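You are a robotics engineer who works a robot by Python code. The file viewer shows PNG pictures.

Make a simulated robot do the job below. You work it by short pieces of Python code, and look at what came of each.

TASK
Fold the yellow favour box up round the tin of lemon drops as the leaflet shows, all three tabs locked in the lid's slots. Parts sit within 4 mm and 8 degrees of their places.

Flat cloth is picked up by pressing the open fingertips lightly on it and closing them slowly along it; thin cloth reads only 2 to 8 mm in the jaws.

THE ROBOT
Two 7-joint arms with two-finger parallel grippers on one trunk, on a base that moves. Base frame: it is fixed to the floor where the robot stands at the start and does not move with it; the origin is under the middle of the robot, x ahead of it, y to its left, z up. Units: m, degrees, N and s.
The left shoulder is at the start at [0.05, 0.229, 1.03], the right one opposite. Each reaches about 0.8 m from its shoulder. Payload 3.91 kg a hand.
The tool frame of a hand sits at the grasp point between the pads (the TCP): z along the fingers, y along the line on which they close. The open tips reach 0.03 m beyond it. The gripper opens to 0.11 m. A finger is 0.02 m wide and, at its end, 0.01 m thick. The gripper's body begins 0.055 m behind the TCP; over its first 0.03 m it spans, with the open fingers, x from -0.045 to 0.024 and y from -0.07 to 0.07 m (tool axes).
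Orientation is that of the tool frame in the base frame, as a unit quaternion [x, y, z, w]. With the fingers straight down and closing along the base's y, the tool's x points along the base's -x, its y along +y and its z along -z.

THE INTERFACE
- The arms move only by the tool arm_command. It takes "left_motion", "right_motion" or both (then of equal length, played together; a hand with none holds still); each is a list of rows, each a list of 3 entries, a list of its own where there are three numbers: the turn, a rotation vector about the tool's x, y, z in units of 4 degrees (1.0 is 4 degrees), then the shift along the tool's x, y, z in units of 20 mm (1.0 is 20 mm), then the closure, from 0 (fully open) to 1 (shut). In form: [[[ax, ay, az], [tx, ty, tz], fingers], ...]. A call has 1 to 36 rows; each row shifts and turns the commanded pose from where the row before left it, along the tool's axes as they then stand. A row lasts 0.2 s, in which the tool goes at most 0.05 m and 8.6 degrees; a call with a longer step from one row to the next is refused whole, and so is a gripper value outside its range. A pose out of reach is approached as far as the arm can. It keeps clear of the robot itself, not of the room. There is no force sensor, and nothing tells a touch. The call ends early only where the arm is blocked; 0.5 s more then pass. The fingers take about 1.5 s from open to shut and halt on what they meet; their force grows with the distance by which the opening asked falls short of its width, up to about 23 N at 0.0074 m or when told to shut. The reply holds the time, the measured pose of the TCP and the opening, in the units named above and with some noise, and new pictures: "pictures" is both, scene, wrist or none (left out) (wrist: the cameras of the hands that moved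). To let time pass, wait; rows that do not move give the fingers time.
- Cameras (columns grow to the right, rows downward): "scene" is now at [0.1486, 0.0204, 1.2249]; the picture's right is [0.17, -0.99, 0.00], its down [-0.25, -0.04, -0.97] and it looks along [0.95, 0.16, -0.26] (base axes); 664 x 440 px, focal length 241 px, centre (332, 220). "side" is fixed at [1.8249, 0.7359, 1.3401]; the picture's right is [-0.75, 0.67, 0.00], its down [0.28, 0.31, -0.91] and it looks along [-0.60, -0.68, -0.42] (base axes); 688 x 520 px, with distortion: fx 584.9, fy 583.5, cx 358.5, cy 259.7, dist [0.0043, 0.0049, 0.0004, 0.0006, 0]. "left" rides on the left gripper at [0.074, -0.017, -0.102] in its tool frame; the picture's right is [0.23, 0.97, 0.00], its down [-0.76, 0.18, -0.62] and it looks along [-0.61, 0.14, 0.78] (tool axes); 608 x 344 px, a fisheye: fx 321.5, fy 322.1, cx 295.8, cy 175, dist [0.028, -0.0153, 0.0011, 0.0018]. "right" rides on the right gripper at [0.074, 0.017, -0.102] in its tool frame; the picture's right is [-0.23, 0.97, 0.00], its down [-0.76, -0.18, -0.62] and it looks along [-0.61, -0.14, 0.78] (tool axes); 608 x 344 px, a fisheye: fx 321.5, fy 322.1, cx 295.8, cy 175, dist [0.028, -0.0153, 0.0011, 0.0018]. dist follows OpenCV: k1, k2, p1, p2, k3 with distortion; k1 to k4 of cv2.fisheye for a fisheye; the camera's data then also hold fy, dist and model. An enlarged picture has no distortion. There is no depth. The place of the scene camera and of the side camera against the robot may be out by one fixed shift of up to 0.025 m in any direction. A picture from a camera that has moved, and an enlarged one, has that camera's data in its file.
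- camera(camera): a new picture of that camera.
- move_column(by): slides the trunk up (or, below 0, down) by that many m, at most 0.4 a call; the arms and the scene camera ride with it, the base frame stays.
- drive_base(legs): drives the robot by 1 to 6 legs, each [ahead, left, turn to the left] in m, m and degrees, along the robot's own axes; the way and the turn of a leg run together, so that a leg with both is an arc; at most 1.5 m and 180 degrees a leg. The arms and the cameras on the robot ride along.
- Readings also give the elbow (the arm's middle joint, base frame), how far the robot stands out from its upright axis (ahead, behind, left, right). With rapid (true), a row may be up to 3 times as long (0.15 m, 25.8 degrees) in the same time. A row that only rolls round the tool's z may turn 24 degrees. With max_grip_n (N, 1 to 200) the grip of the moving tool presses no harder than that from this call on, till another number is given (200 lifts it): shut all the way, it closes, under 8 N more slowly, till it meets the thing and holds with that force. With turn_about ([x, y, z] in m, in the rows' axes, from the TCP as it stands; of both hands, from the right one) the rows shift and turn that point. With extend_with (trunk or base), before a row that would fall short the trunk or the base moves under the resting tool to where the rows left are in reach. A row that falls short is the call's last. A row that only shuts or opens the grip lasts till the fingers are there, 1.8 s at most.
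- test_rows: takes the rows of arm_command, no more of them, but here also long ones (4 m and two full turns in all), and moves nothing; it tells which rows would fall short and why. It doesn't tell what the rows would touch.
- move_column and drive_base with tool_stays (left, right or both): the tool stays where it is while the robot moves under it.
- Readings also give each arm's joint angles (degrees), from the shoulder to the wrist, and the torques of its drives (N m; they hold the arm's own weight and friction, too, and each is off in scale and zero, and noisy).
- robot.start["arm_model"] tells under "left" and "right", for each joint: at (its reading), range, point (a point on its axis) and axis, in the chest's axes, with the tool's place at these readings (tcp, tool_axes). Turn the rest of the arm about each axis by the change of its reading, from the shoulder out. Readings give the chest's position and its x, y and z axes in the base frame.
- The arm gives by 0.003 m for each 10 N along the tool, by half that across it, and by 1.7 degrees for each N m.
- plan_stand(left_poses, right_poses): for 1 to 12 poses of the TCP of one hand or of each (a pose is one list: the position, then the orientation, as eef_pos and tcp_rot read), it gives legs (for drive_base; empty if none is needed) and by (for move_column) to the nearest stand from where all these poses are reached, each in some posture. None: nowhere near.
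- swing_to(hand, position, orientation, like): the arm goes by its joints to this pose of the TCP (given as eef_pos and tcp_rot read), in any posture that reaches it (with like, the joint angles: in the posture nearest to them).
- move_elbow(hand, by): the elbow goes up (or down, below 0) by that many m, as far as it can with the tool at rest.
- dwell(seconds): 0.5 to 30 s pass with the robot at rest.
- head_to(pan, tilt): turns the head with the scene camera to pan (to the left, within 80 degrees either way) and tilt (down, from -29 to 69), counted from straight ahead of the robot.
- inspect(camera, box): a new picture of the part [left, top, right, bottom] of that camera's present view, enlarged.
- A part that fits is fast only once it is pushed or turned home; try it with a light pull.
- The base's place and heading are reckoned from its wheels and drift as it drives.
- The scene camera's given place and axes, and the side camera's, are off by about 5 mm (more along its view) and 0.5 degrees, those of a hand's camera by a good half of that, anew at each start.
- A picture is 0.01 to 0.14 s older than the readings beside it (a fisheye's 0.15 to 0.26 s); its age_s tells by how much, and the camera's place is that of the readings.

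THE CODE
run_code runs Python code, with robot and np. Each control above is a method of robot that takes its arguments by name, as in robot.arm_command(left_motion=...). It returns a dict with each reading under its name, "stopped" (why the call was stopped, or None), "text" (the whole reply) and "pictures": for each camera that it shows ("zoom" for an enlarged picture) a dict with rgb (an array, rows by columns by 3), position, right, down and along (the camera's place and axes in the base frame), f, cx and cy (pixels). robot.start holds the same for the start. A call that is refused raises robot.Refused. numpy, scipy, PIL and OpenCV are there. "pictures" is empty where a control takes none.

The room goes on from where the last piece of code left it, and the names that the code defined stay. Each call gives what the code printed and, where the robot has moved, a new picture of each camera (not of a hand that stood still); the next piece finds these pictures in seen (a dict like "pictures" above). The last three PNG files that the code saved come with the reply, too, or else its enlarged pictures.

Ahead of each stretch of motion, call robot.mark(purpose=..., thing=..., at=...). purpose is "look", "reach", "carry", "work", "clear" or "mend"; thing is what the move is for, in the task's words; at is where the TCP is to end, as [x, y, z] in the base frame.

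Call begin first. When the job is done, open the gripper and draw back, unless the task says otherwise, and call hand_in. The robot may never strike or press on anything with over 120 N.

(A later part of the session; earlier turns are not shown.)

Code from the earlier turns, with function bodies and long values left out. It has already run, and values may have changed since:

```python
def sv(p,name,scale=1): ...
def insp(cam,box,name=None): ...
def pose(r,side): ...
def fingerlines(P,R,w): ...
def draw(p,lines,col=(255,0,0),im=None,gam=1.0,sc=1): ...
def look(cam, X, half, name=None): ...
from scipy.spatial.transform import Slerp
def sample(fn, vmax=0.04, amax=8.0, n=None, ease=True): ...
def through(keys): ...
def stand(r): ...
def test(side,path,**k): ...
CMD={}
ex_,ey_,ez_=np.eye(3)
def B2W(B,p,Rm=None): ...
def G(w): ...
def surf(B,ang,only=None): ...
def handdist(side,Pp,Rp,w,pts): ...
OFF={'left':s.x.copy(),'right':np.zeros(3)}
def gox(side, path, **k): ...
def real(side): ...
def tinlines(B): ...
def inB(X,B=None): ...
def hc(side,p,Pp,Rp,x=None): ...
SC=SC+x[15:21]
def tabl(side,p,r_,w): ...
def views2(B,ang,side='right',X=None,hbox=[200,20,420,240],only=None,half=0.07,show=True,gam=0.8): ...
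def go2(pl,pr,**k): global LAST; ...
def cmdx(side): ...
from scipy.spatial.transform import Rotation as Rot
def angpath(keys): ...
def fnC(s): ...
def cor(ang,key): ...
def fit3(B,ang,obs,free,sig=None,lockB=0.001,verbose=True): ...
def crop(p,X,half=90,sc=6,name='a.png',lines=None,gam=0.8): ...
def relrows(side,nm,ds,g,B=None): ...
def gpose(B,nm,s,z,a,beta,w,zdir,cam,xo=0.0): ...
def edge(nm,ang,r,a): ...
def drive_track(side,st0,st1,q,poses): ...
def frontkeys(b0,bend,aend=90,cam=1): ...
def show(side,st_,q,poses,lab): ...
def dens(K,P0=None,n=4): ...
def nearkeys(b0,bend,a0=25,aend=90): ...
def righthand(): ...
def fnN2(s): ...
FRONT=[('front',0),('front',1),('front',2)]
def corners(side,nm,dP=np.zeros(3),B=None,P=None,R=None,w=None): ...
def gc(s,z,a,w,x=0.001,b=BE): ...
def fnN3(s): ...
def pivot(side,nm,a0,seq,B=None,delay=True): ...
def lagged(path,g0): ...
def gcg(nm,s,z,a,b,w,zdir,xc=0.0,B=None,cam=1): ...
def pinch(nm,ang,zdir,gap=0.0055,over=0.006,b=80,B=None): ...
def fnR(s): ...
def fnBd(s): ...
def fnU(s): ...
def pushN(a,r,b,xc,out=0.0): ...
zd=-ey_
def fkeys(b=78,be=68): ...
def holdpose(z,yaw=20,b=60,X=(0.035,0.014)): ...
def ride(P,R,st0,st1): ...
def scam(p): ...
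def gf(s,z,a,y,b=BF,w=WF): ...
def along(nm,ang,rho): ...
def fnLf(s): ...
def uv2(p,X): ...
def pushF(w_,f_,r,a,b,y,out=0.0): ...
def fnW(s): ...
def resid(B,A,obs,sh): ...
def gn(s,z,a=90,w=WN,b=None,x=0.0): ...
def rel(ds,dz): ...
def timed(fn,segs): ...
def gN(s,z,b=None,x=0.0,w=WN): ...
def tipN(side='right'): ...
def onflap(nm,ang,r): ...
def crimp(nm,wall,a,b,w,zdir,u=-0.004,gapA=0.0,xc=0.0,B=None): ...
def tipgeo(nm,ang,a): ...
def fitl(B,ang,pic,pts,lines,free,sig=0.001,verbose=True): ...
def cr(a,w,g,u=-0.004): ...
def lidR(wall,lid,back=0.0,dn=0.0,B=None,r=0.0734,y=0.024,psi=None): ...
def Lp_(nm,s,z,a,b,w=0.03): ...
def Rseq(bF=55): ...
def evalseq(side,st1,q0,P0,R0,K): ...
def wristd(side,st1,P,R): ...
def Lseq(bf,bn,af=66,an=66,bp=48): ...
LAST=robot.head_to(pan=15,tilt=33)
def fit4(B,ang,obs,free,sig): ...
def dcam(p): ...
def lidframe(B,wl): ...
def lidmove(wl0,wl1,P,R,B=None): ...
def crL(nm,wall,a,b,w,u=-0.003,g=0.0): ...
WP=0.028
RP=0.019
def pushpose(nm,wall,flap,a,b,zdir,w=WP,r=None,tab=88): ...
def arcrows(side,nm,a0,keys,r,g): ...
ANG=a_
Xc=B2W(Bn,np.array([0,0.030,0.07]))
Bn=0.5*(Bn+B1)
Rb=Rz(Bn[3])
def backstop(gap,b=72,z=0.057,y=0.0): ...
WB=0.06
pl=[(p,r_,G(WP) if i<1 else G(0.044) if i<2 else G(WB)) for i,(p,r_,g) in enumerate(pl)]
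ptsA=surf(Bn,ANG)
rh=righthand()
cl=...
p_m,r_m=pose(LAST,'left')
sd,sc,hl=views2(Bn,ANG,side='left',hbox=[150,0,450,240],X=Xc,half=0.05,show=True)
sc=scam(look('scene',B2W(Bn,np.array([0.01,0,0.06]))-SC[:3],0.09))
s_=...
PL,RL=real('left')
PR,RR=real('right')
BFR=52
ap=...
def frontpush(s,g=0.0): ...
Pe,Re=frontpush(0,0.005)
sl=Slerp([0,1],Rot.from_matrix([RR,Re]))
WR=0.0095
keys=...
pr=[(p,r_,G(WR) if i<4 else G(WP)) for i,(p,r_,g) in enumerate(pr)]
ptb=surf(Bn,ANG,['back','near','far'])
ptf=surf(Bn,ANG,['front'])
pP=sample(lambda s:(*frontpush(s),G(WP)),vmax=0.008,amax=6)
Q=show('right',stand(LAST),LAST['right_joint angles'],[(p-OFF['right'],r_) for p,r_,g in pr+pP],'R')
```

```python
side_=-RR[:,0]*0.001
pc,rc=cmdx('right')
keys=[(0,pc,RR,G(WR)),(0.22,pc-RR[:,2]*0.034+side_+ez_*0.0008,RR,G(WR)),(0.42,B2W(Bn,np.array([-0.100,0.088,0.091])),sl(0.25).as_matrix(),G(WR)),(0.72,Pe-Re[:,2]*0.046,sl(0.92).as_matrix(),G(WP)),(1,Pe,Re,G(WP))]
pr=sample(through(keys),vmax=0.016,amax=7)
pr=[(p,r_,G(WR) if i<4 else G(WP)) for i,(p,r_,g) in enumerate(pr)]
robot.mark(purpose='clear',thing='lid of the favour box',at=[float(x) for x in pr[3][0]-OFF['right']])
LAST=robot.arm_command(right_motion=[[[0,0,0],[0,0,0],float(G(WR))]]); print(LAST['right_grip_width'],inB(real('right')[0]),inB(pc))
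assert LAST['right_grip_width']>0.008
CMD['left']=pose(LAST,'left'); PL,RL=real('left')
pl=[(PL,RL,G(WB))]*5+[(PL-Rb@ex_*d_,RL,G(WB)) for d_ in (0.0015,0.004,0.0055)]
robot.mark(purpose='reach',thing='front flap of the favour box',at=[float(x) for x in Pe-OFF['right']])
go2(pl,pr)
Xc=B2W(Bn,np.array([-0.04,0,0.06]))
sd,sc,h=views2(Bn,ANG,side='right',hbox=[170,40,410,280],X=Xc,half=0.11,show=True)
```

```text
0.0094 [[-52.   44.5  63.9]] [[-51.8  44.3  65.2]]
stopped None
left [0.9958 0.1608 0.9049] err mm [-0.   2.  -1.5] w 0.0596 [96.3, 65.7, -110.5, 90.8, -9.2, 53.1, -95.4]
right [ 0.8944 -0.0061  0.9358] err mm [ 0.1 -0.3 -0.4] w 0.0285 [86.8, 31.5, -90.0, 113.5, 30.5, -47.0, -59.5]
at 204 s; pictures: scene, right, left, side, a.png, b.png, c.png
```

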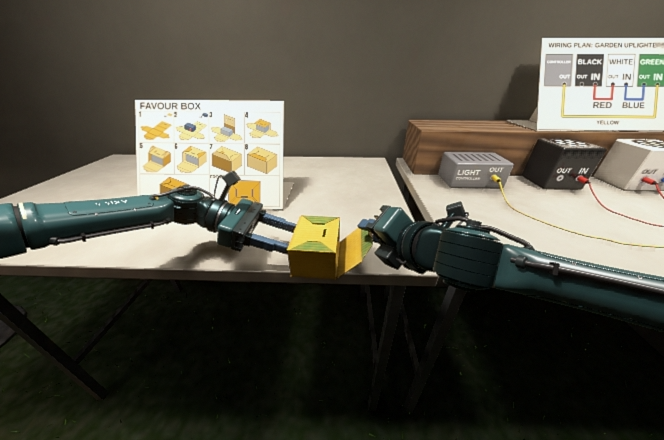

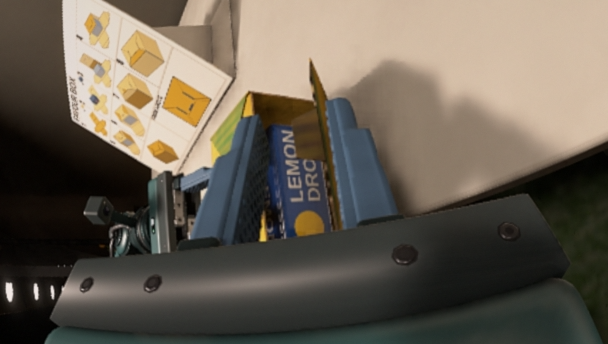

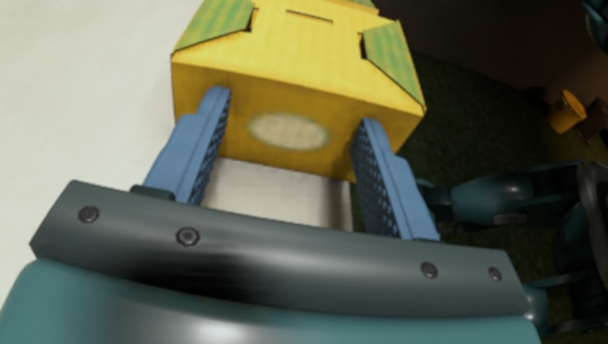

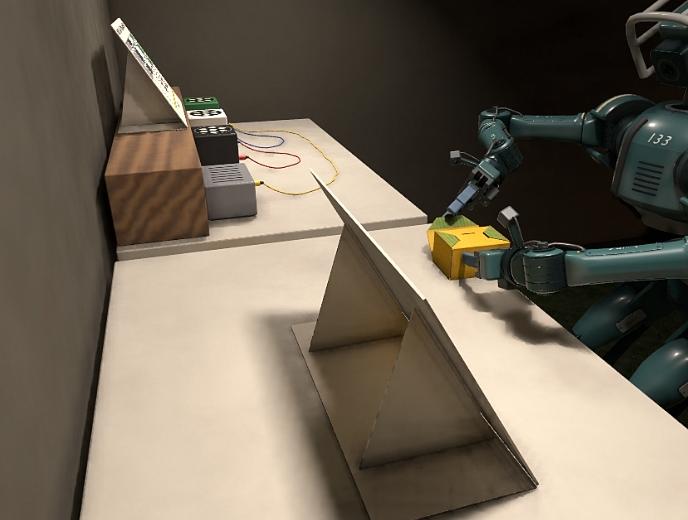

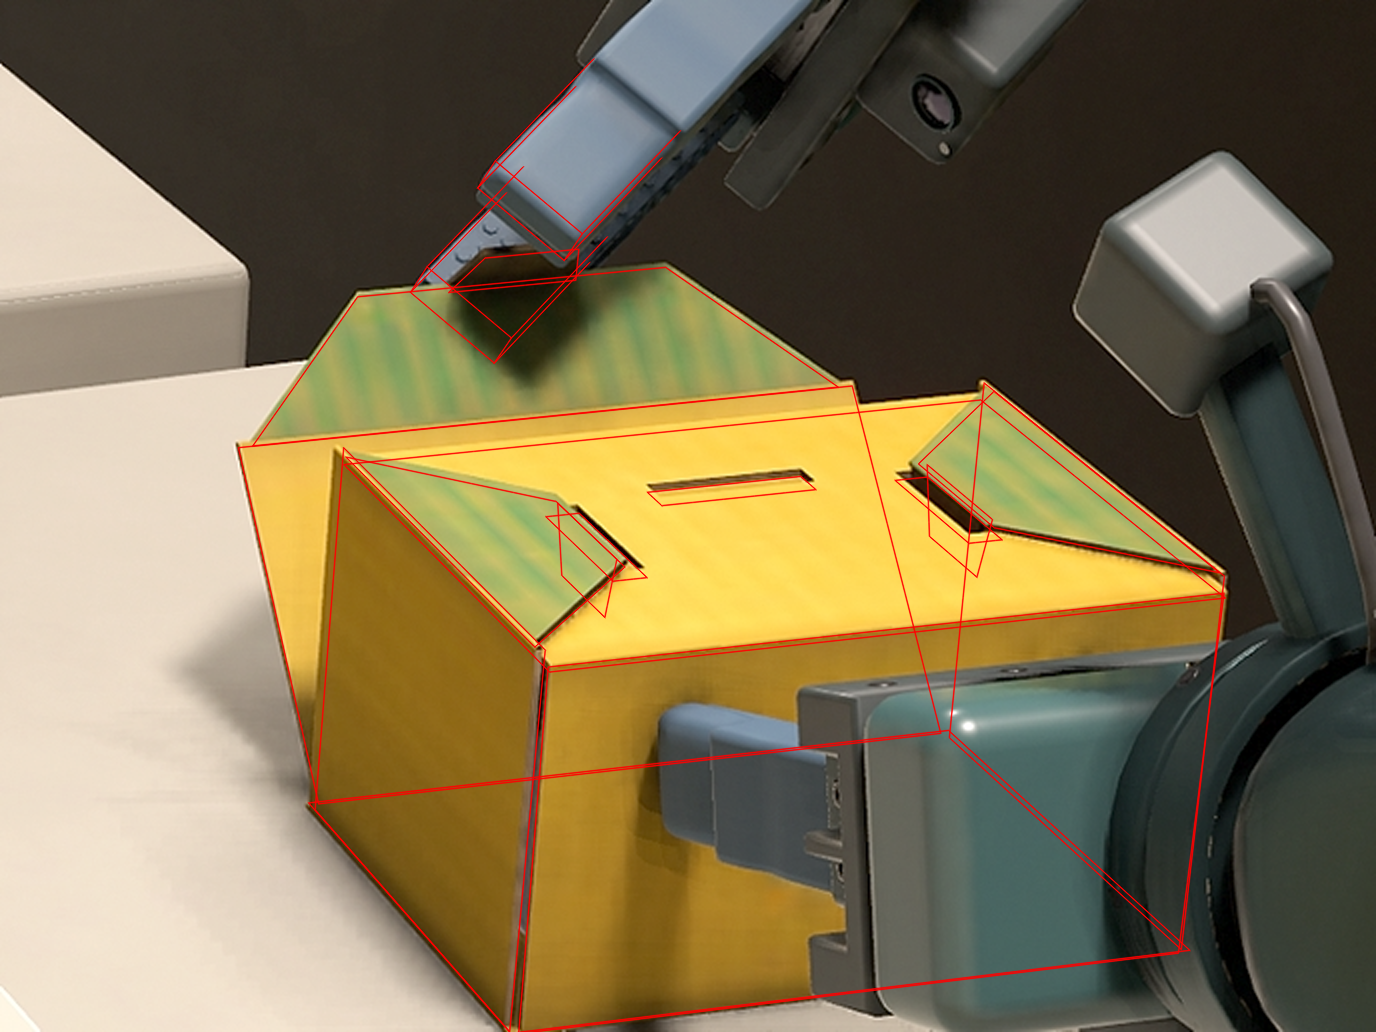

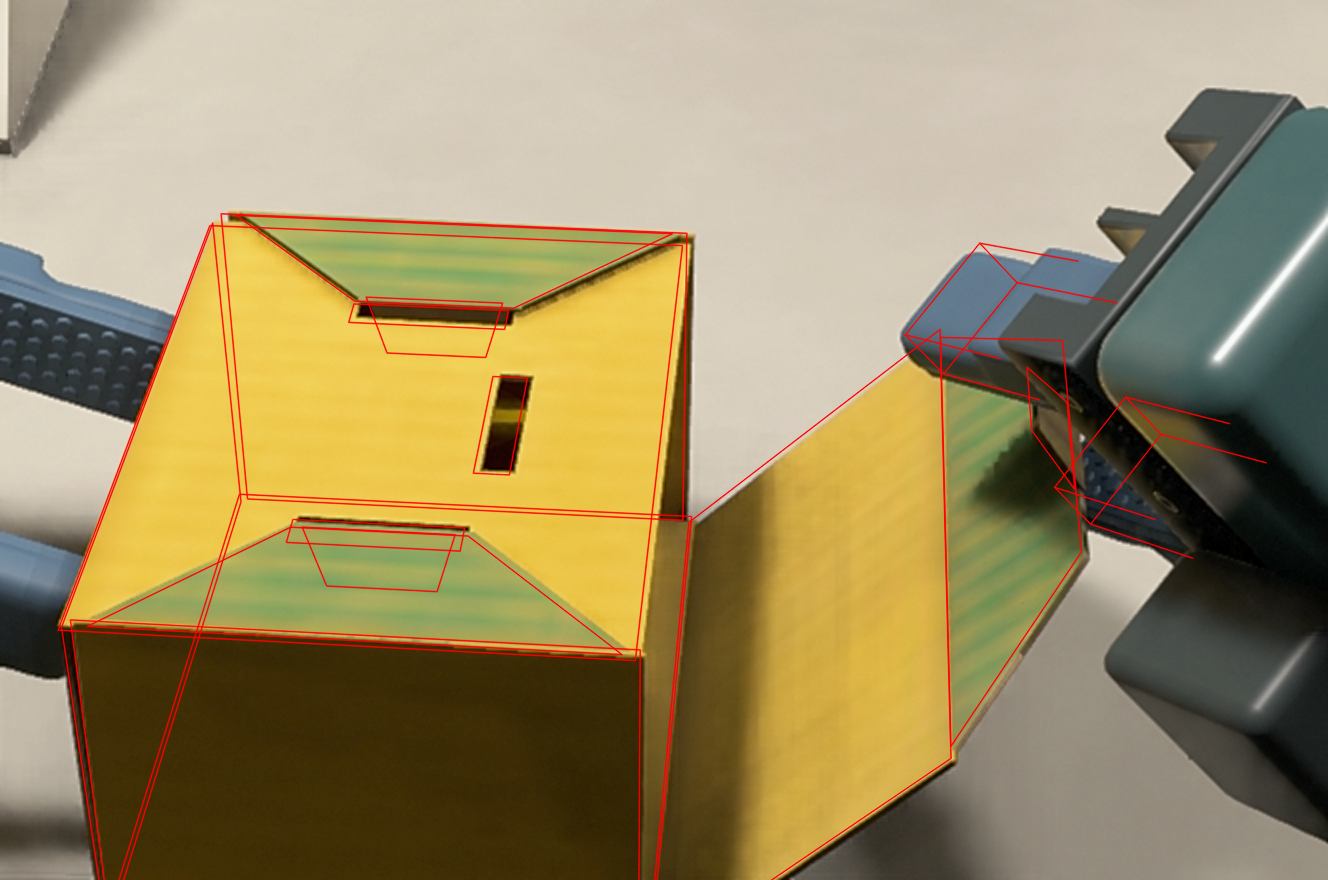

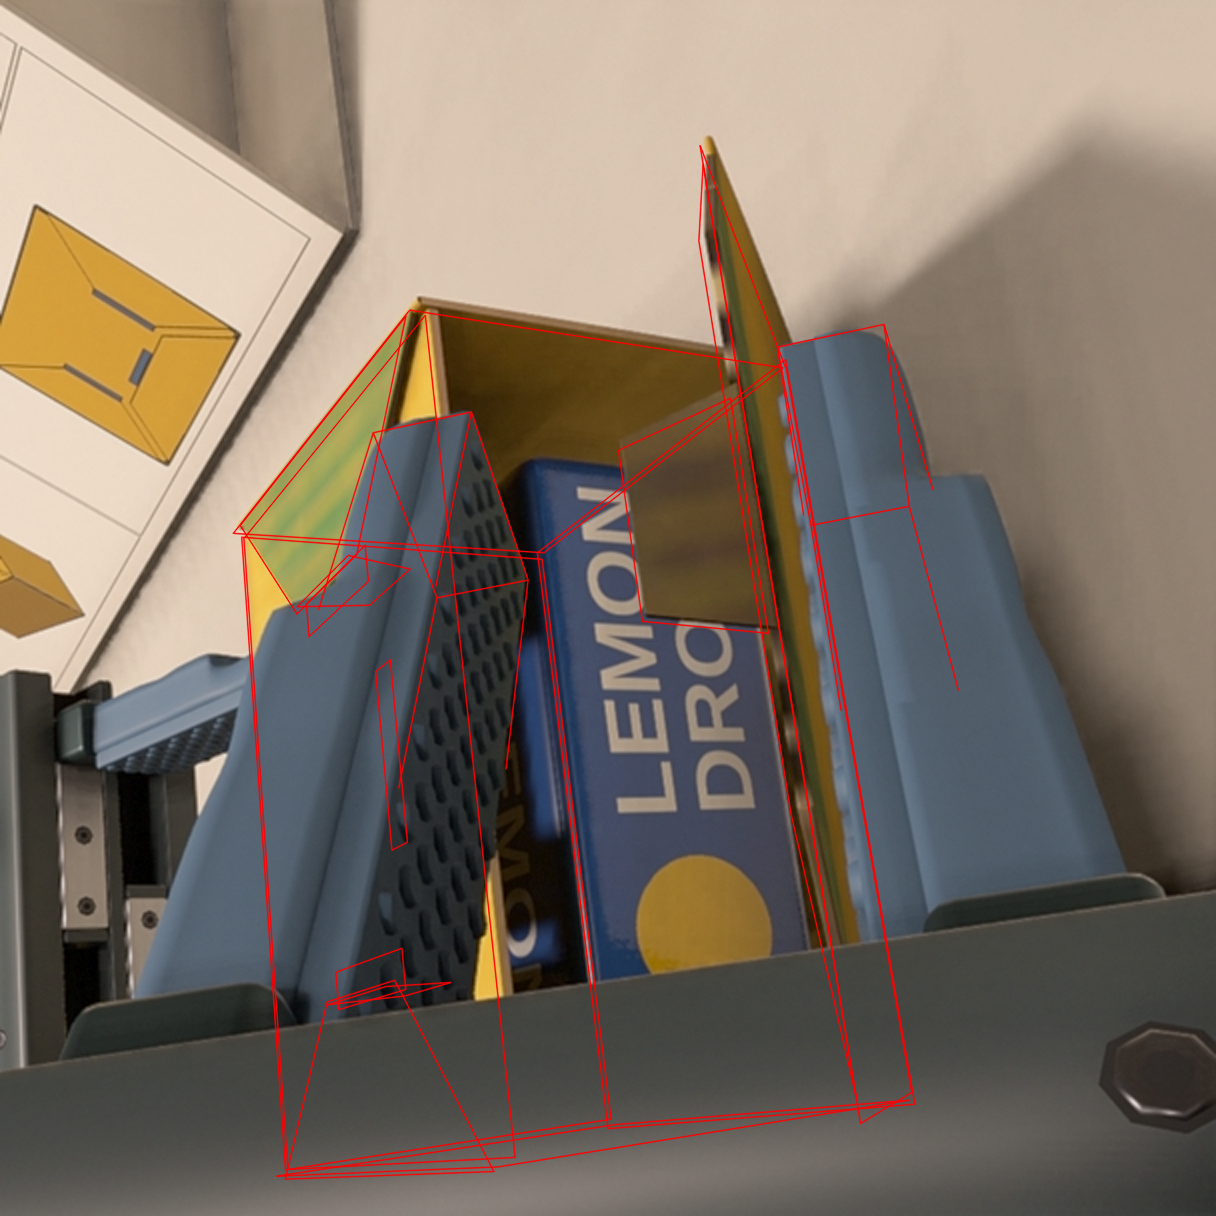

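```python
import inspect as _insp
print(ap, WP, RP, Bn, len(pP))
print(real('right'), real('left'))
```

```text
<scipy.interpolate._cubic.PchipInterpolator object at 0x7f1a697a3610> 0.028 0.019 [ 0.9586  0.0889  0.8492 63.2464] 15
(array([ 0.8896, -0.0096,  0.9345]), array([[ 0.2862, -0.2974,  0.9108],
       [-0.7993, -0.5983,  0.0558],
       [ 0.5283, -0.744 , -0.409 ]])) (array([0.9939, 0.1602, 0.9054]), array([[-0.1423, -0.8949, -0.423 ],
       [-0.277 ,  0.4462, -0.8509],
       [ 0.9503, -0.0039, -0.3114]]))
at 204 s; pictures: none, as the robot has not moved
```

```python
print(ap.x, ap(ap.x))
try: print(ANG)
except Exception as e: print(e)
ANG={'back':[89.4,90.6],'far':[90,90,88.6],'near':[90,90,89.8],'front':[46.2,-3.4,87]} if False else ANG
sd,sc,h=views2(Bn,ANG,side='right')
for p in pP: print(np.round(inB(p[0],Bn)[0],1), round(p[2],3))
```

```text
[0.   0.2  0.42 0.6  0.72 0.88 1.  ] [[47.  -2.5 42. ]
 [61.   3.  57. ]
 [77.   7.  75. ]
 [88.   9.  86. ]
 [89.3 22.  90. ]
 [89.5 42.  90. ]
 [89.5 54.  90. ]]
{'back': [89.4, 90.6], 'front': [46.1876009037284, -3.4055829103722752, 87.0], 'near': [90.3, 90, 89.8], 'far': [91.0, 89.3, 88.6]}
[-112.4   17.5   91.7] 0.745
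[-106.2   17.5   96. ] 0.745
[-99.7  17.5  99.8] 0.745
[-92.9  17.5 103.2] 0.745
[-85.9  17.5 106.1] 0.745
[-78.7  17.5 108.5] 0.745
[-71.4  17.5 110.4] 0.745
[-63.9  17.5 111.8] 0.745
[-56.4  17.5 112.8] 0.745
[-48.9  17.5 113.3] 0.745
[-41.3  17.5 113.3] 0.745
[-33.7  17.5 112.7] 0.745
[-26.4  17.5 111. ] 0.745
[-19.7  17.5 107.5] 0.745
[-17.1  17.5 104.8] 0.745
at 204 s; pictures: a.png, b.png, c.png
```

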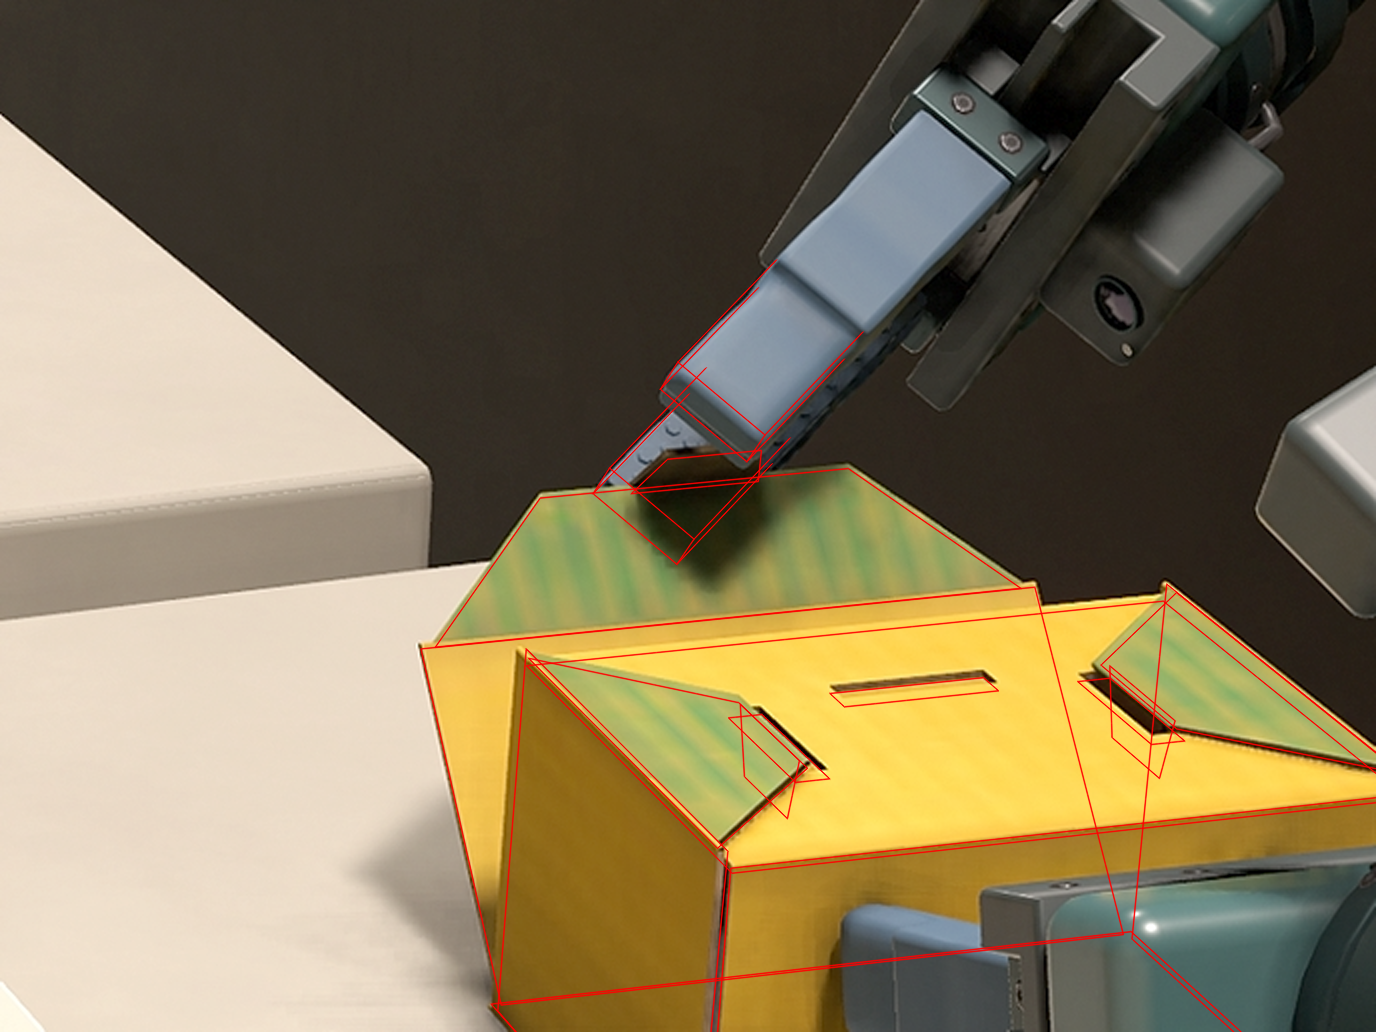

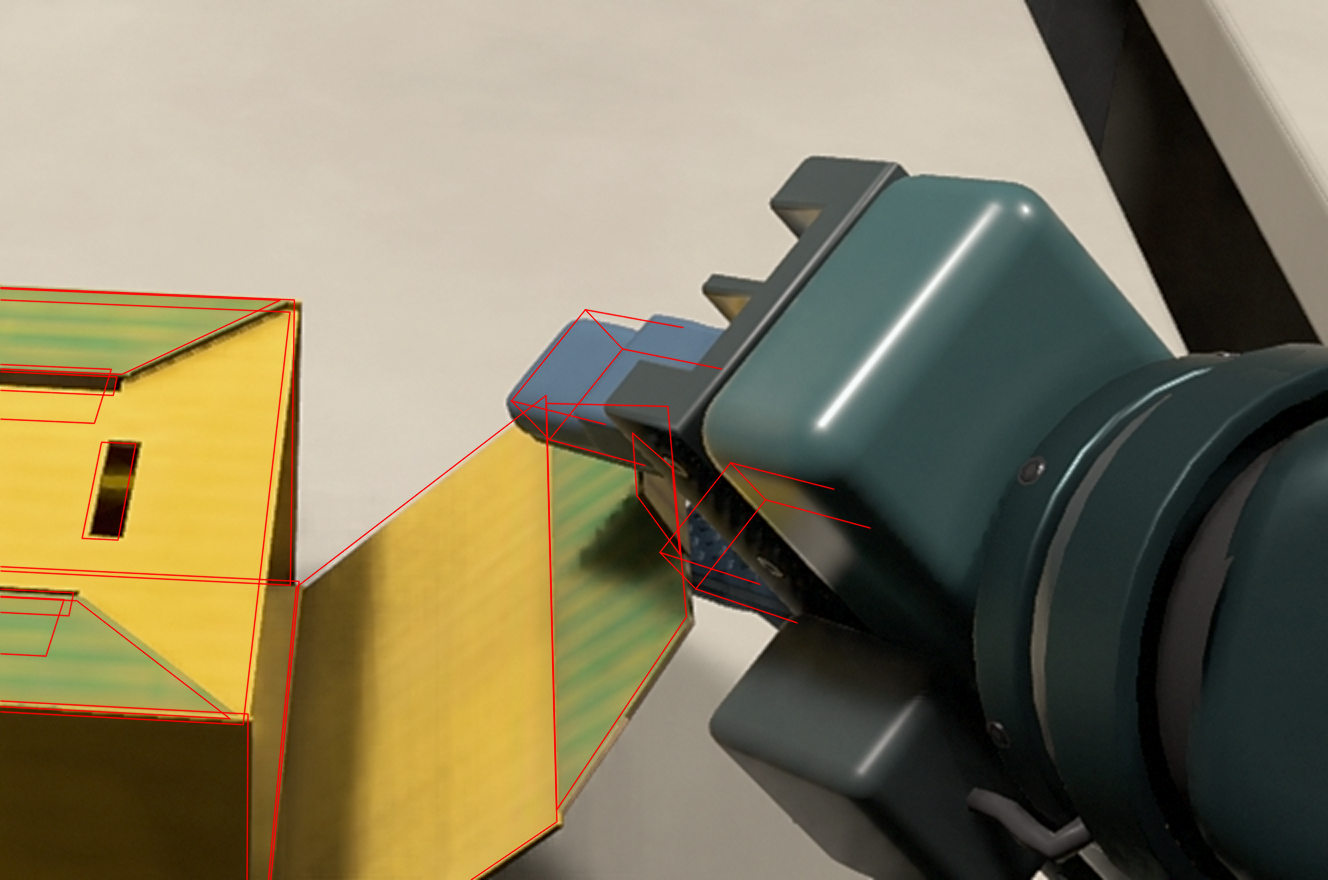

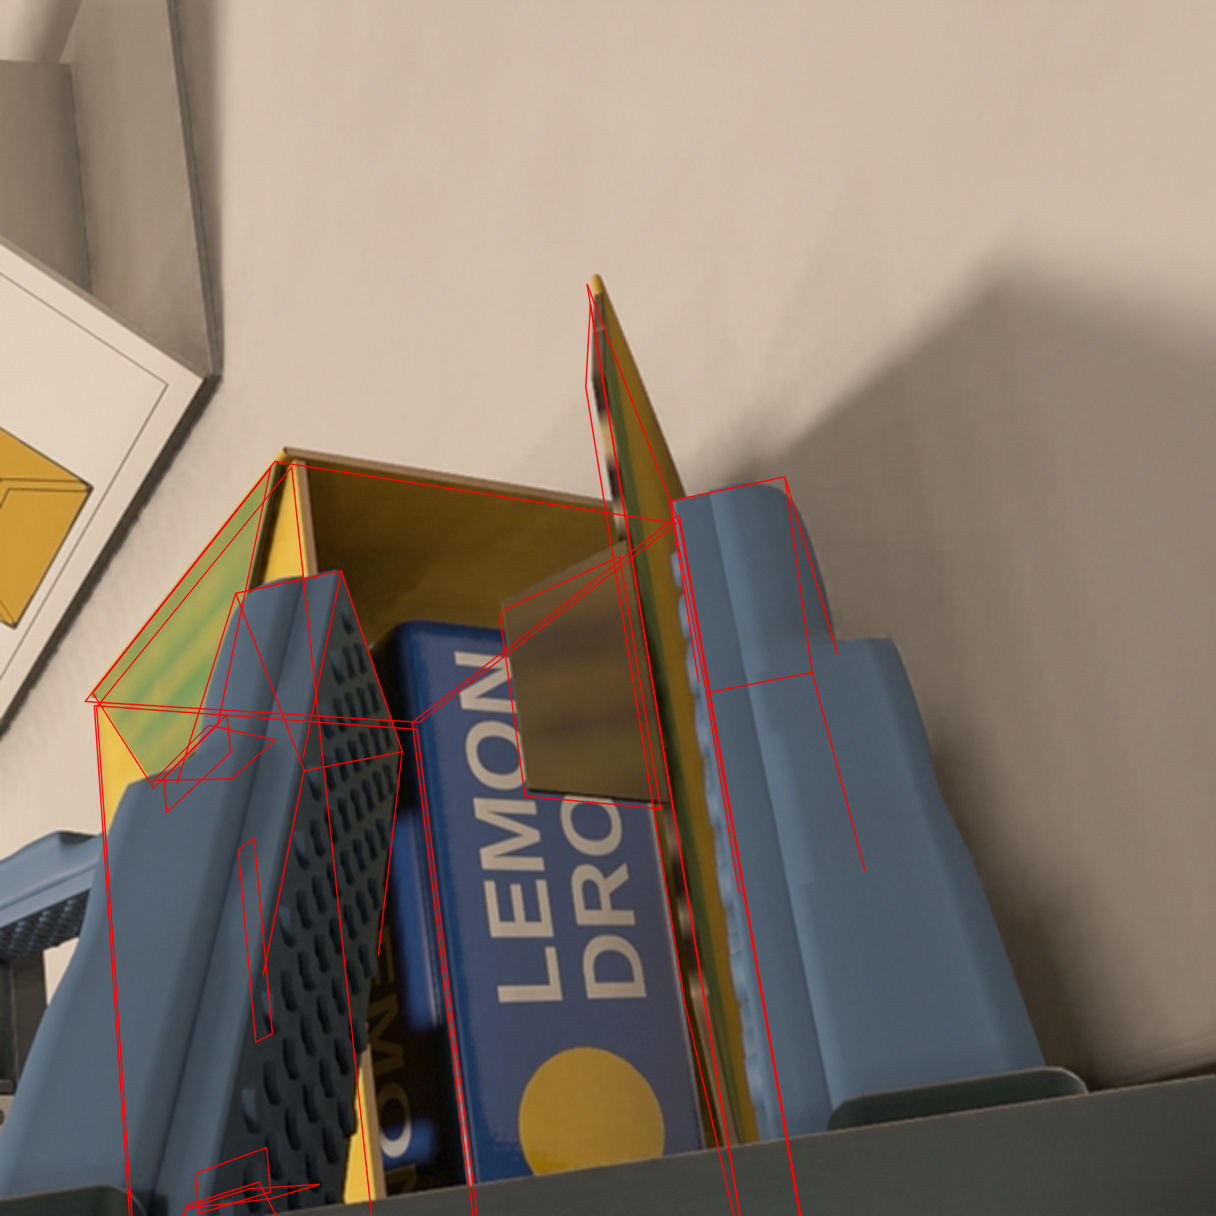

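```python
Pp,Rp=real('right')
h=hc('right',insp('right',[200,20,420,240]),Pp,Rp)
sv(draw(h,tinlines(Bn),sc=2,gam=0.6),'c.png')
```

```text
at 204 s; pictures: c.png
```

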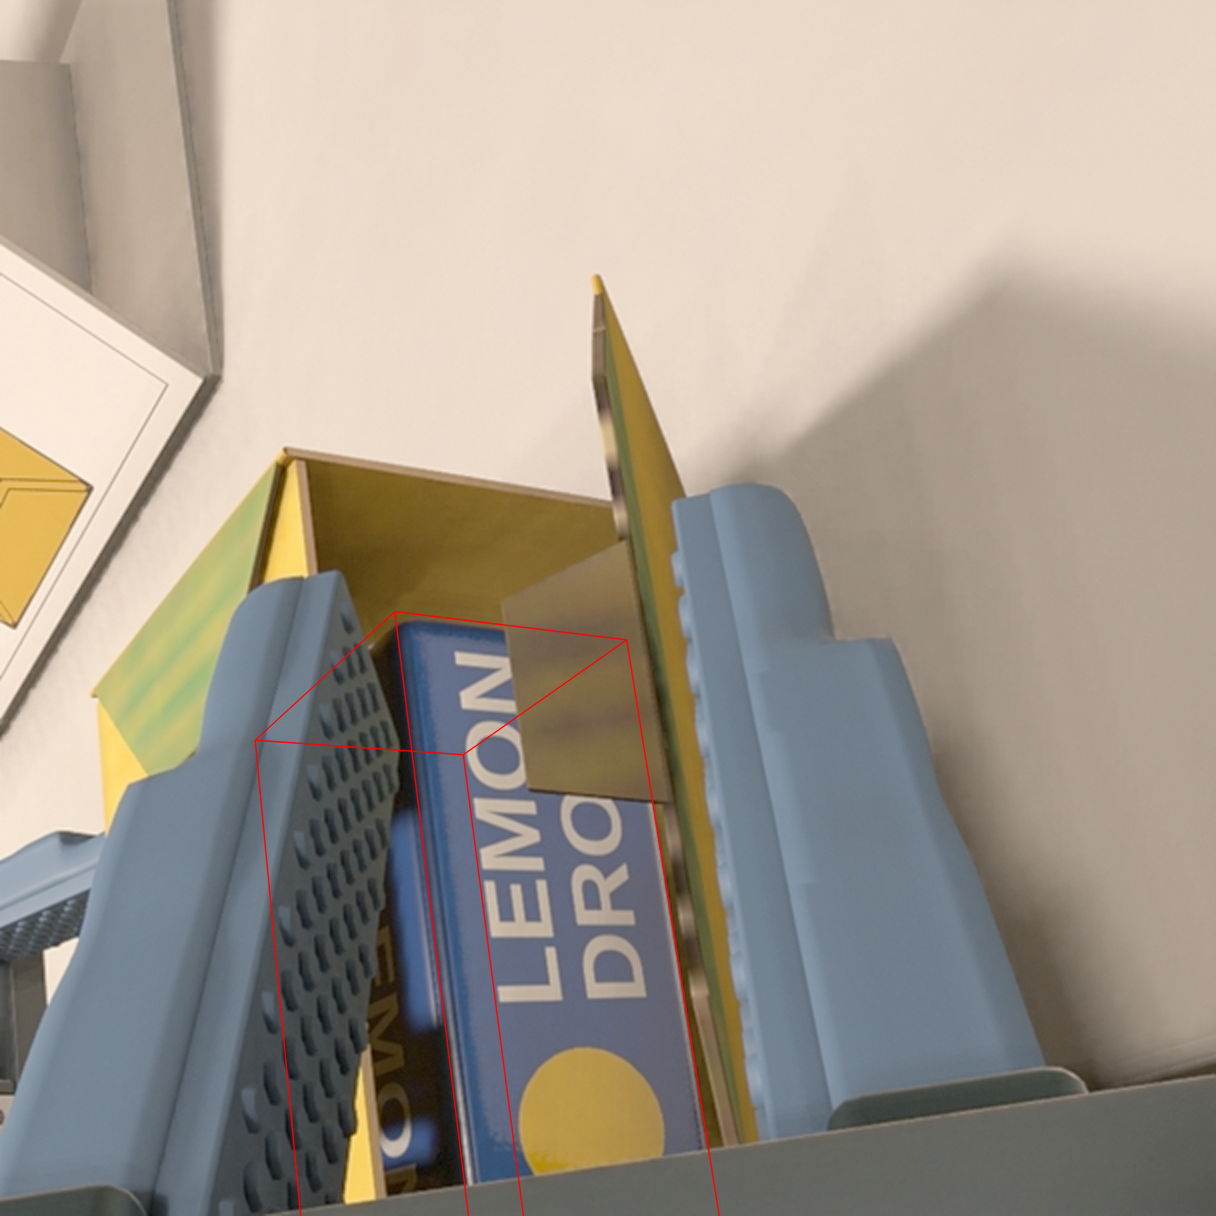

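```python
robot.mark(purpose="work",thing="front wall and flap of the favour box",at=[float(x) for x in pP[-1][0]])
gox('right',pP)
ANG['front']=[89.5,54,87]
sd,sc,h=views2(Bn,ANG,side='right')
print(np.round(corners('right','front'),1))
```

```text
right rows 15 stopped None t 207.3 P [0.9416 0.0866 0.9545] err mm [ 1.5  1.6 -0.8] deg [-0.5  0.3 -0.1] w 0.0286 q [108.4, -4.3, -100.7, 91.1, 55.3, -76.6, -85.9]
[[-29.6  -0.6  77.8]
 [ -1.   -0.7  77.5]]
at 207 s; pictures: scene, right, side, a.png, b.png, c.png
```

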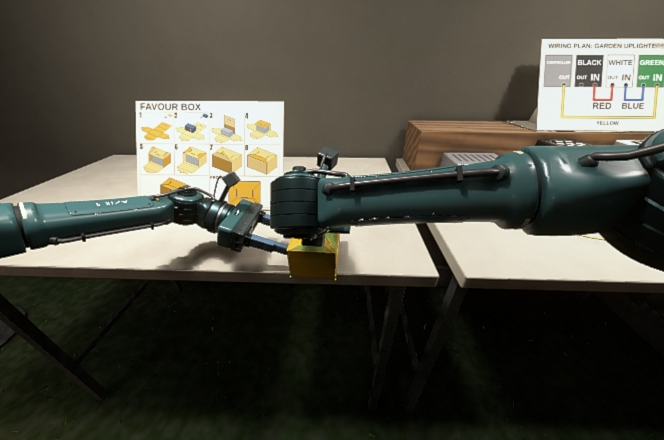

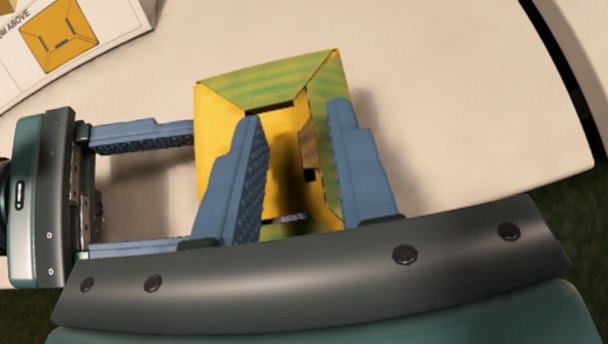

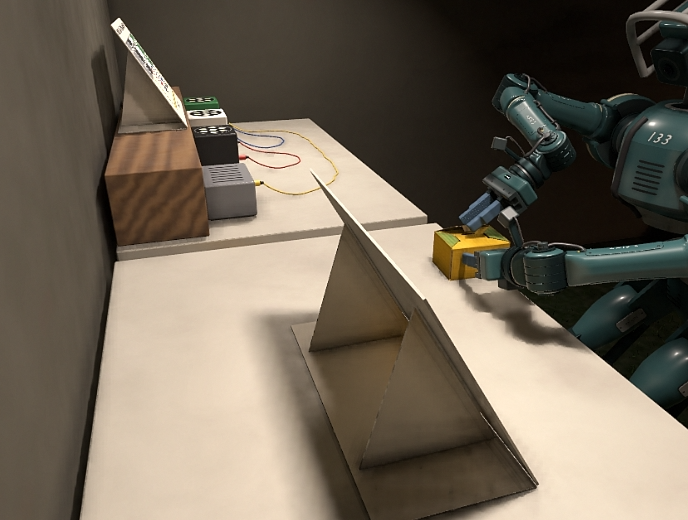

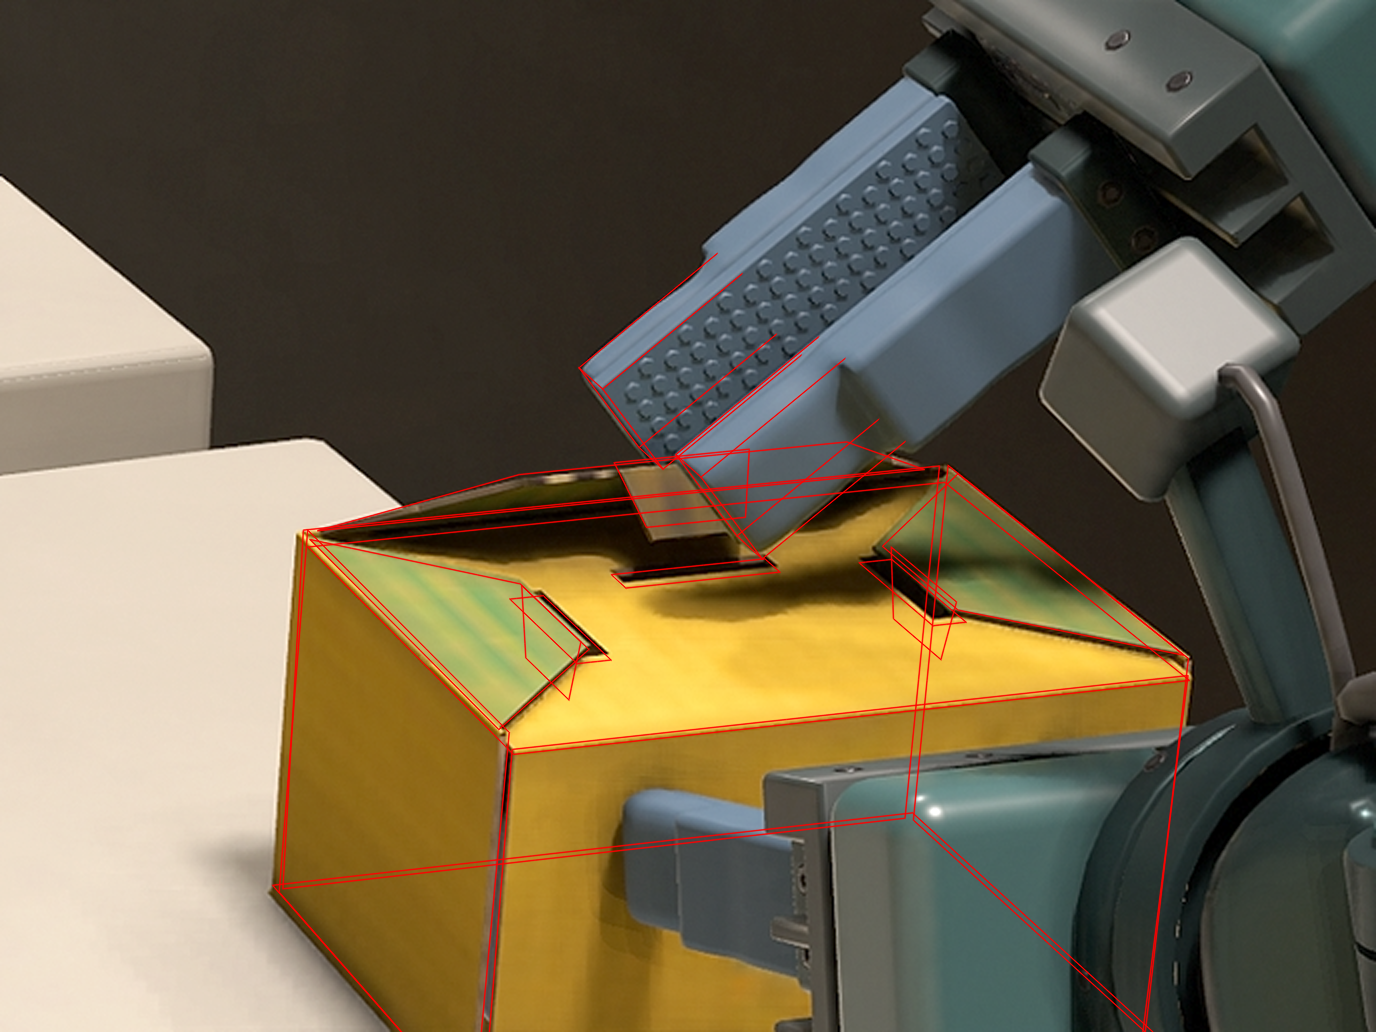

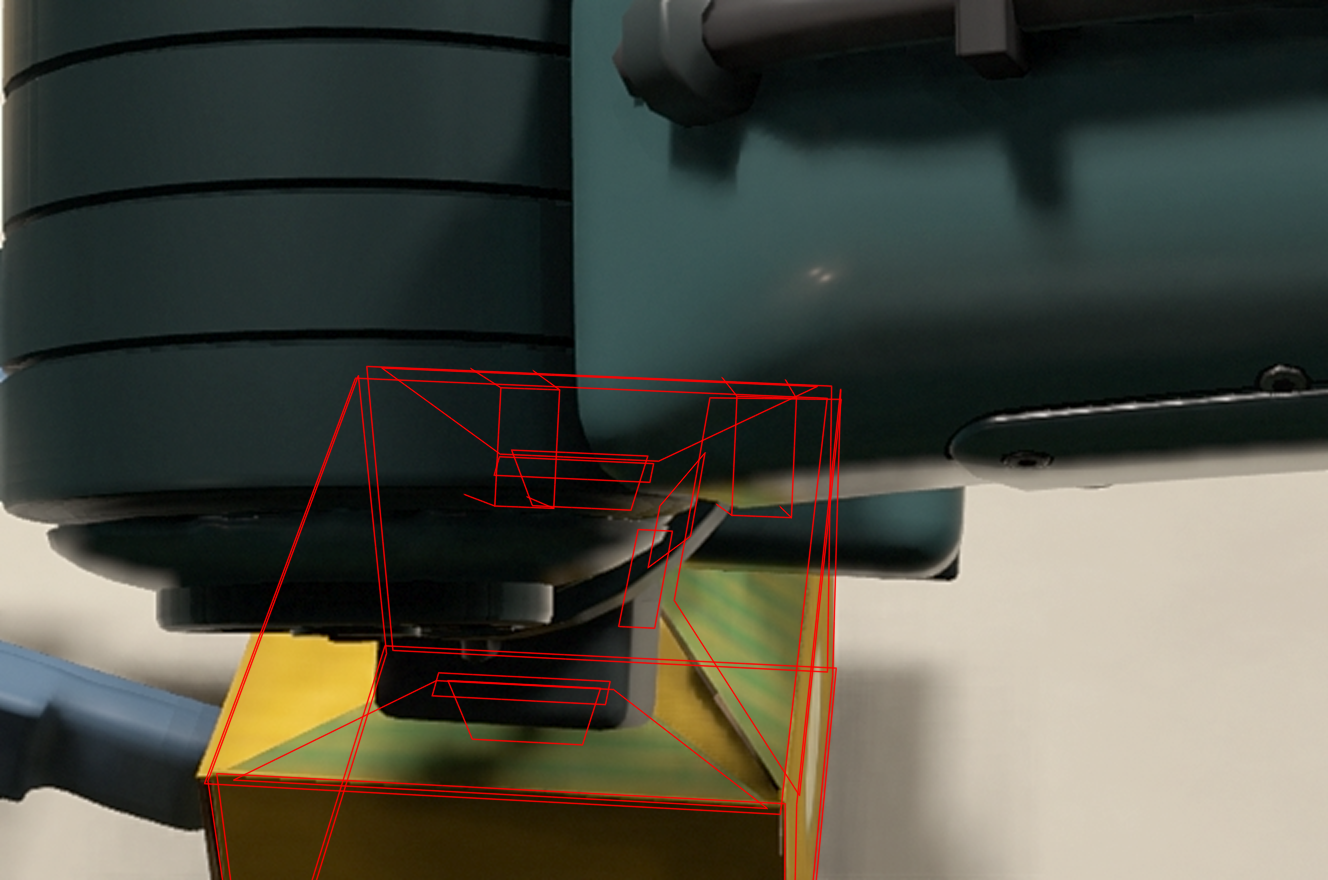

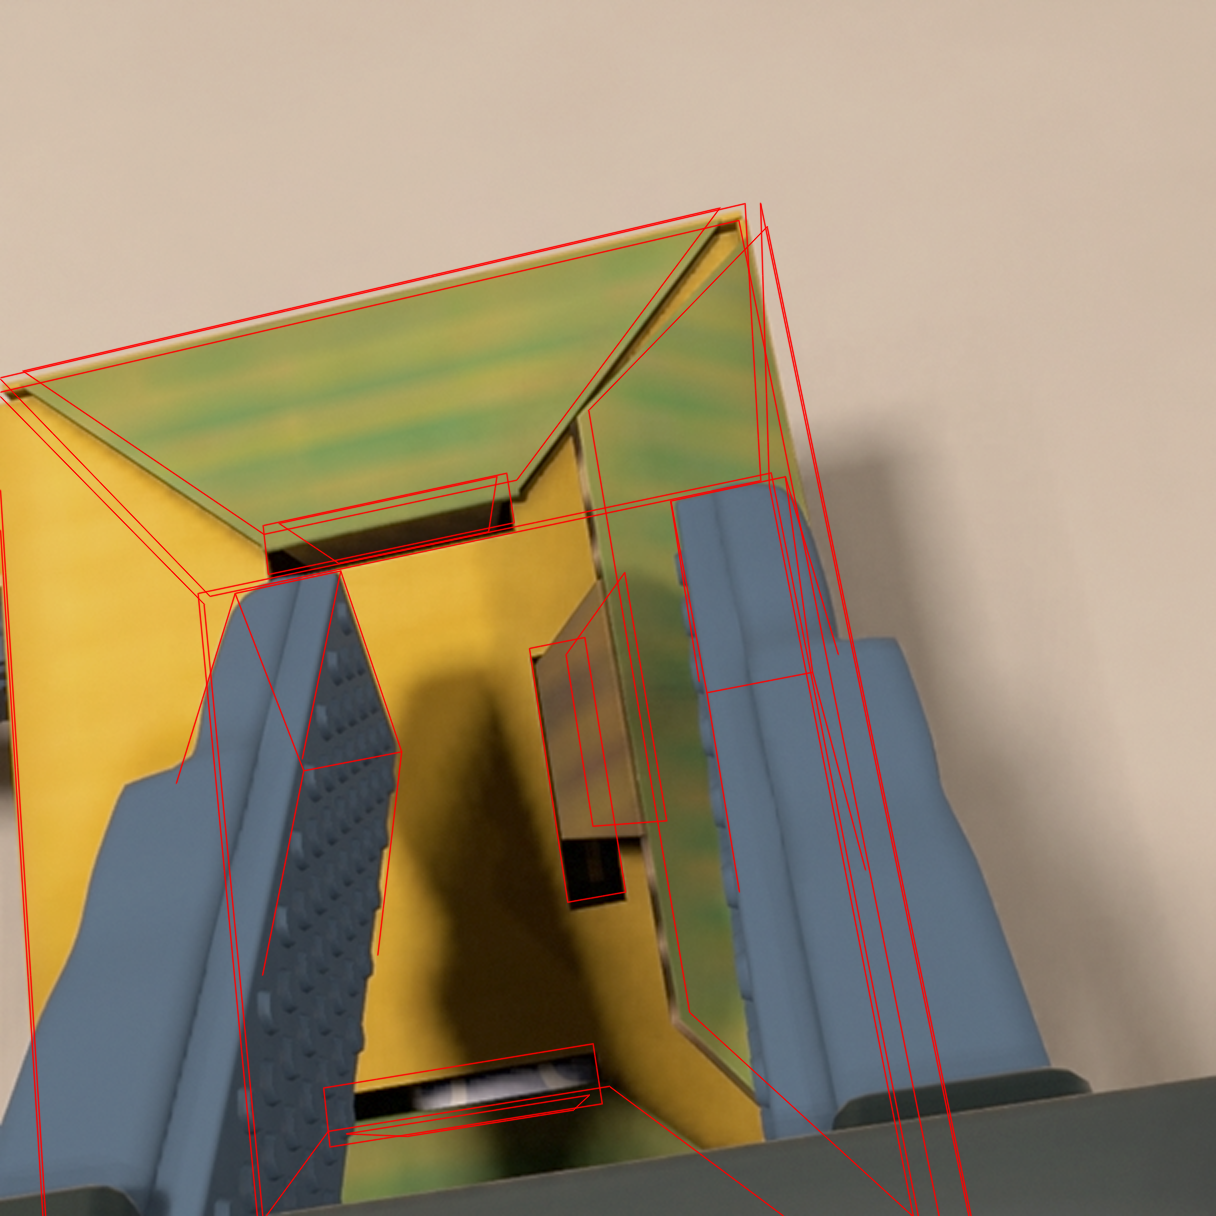

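```python
sd,sc,h=views2(Bn,ANG,side='right',show=False)
obsH={('front2',1):(537,657),('front2',2):(562,840),('front2',0):(599,578),('front2',3):(643,837),('front1',1):(577,415),('front1',2):(676,1020),('sF',2):(626,899),('sF',3):(570,909),('sF',0):(533,658)}
B1,A1,sh=fit3(Bn,ANG,[(h,obsH)],FRONT,sig=[0.003])
sv(draw(sd,[],sc=2,gam=0.6),'a.png')
```

```text
B [ 0.9581  0.0891  0.8492 63.1921] {'back': [89.4, 90.6], 'front': [92.8, 43.9, 86.5], 'near': [90.3, 90.0, 89.8], 'far': [91.0, 89.3, 88.6]} maxres 3.8 shift(box) [[0.1, -0.4, 1.2]]
at 207 s; pictures: b.png, c.png, a.png
```

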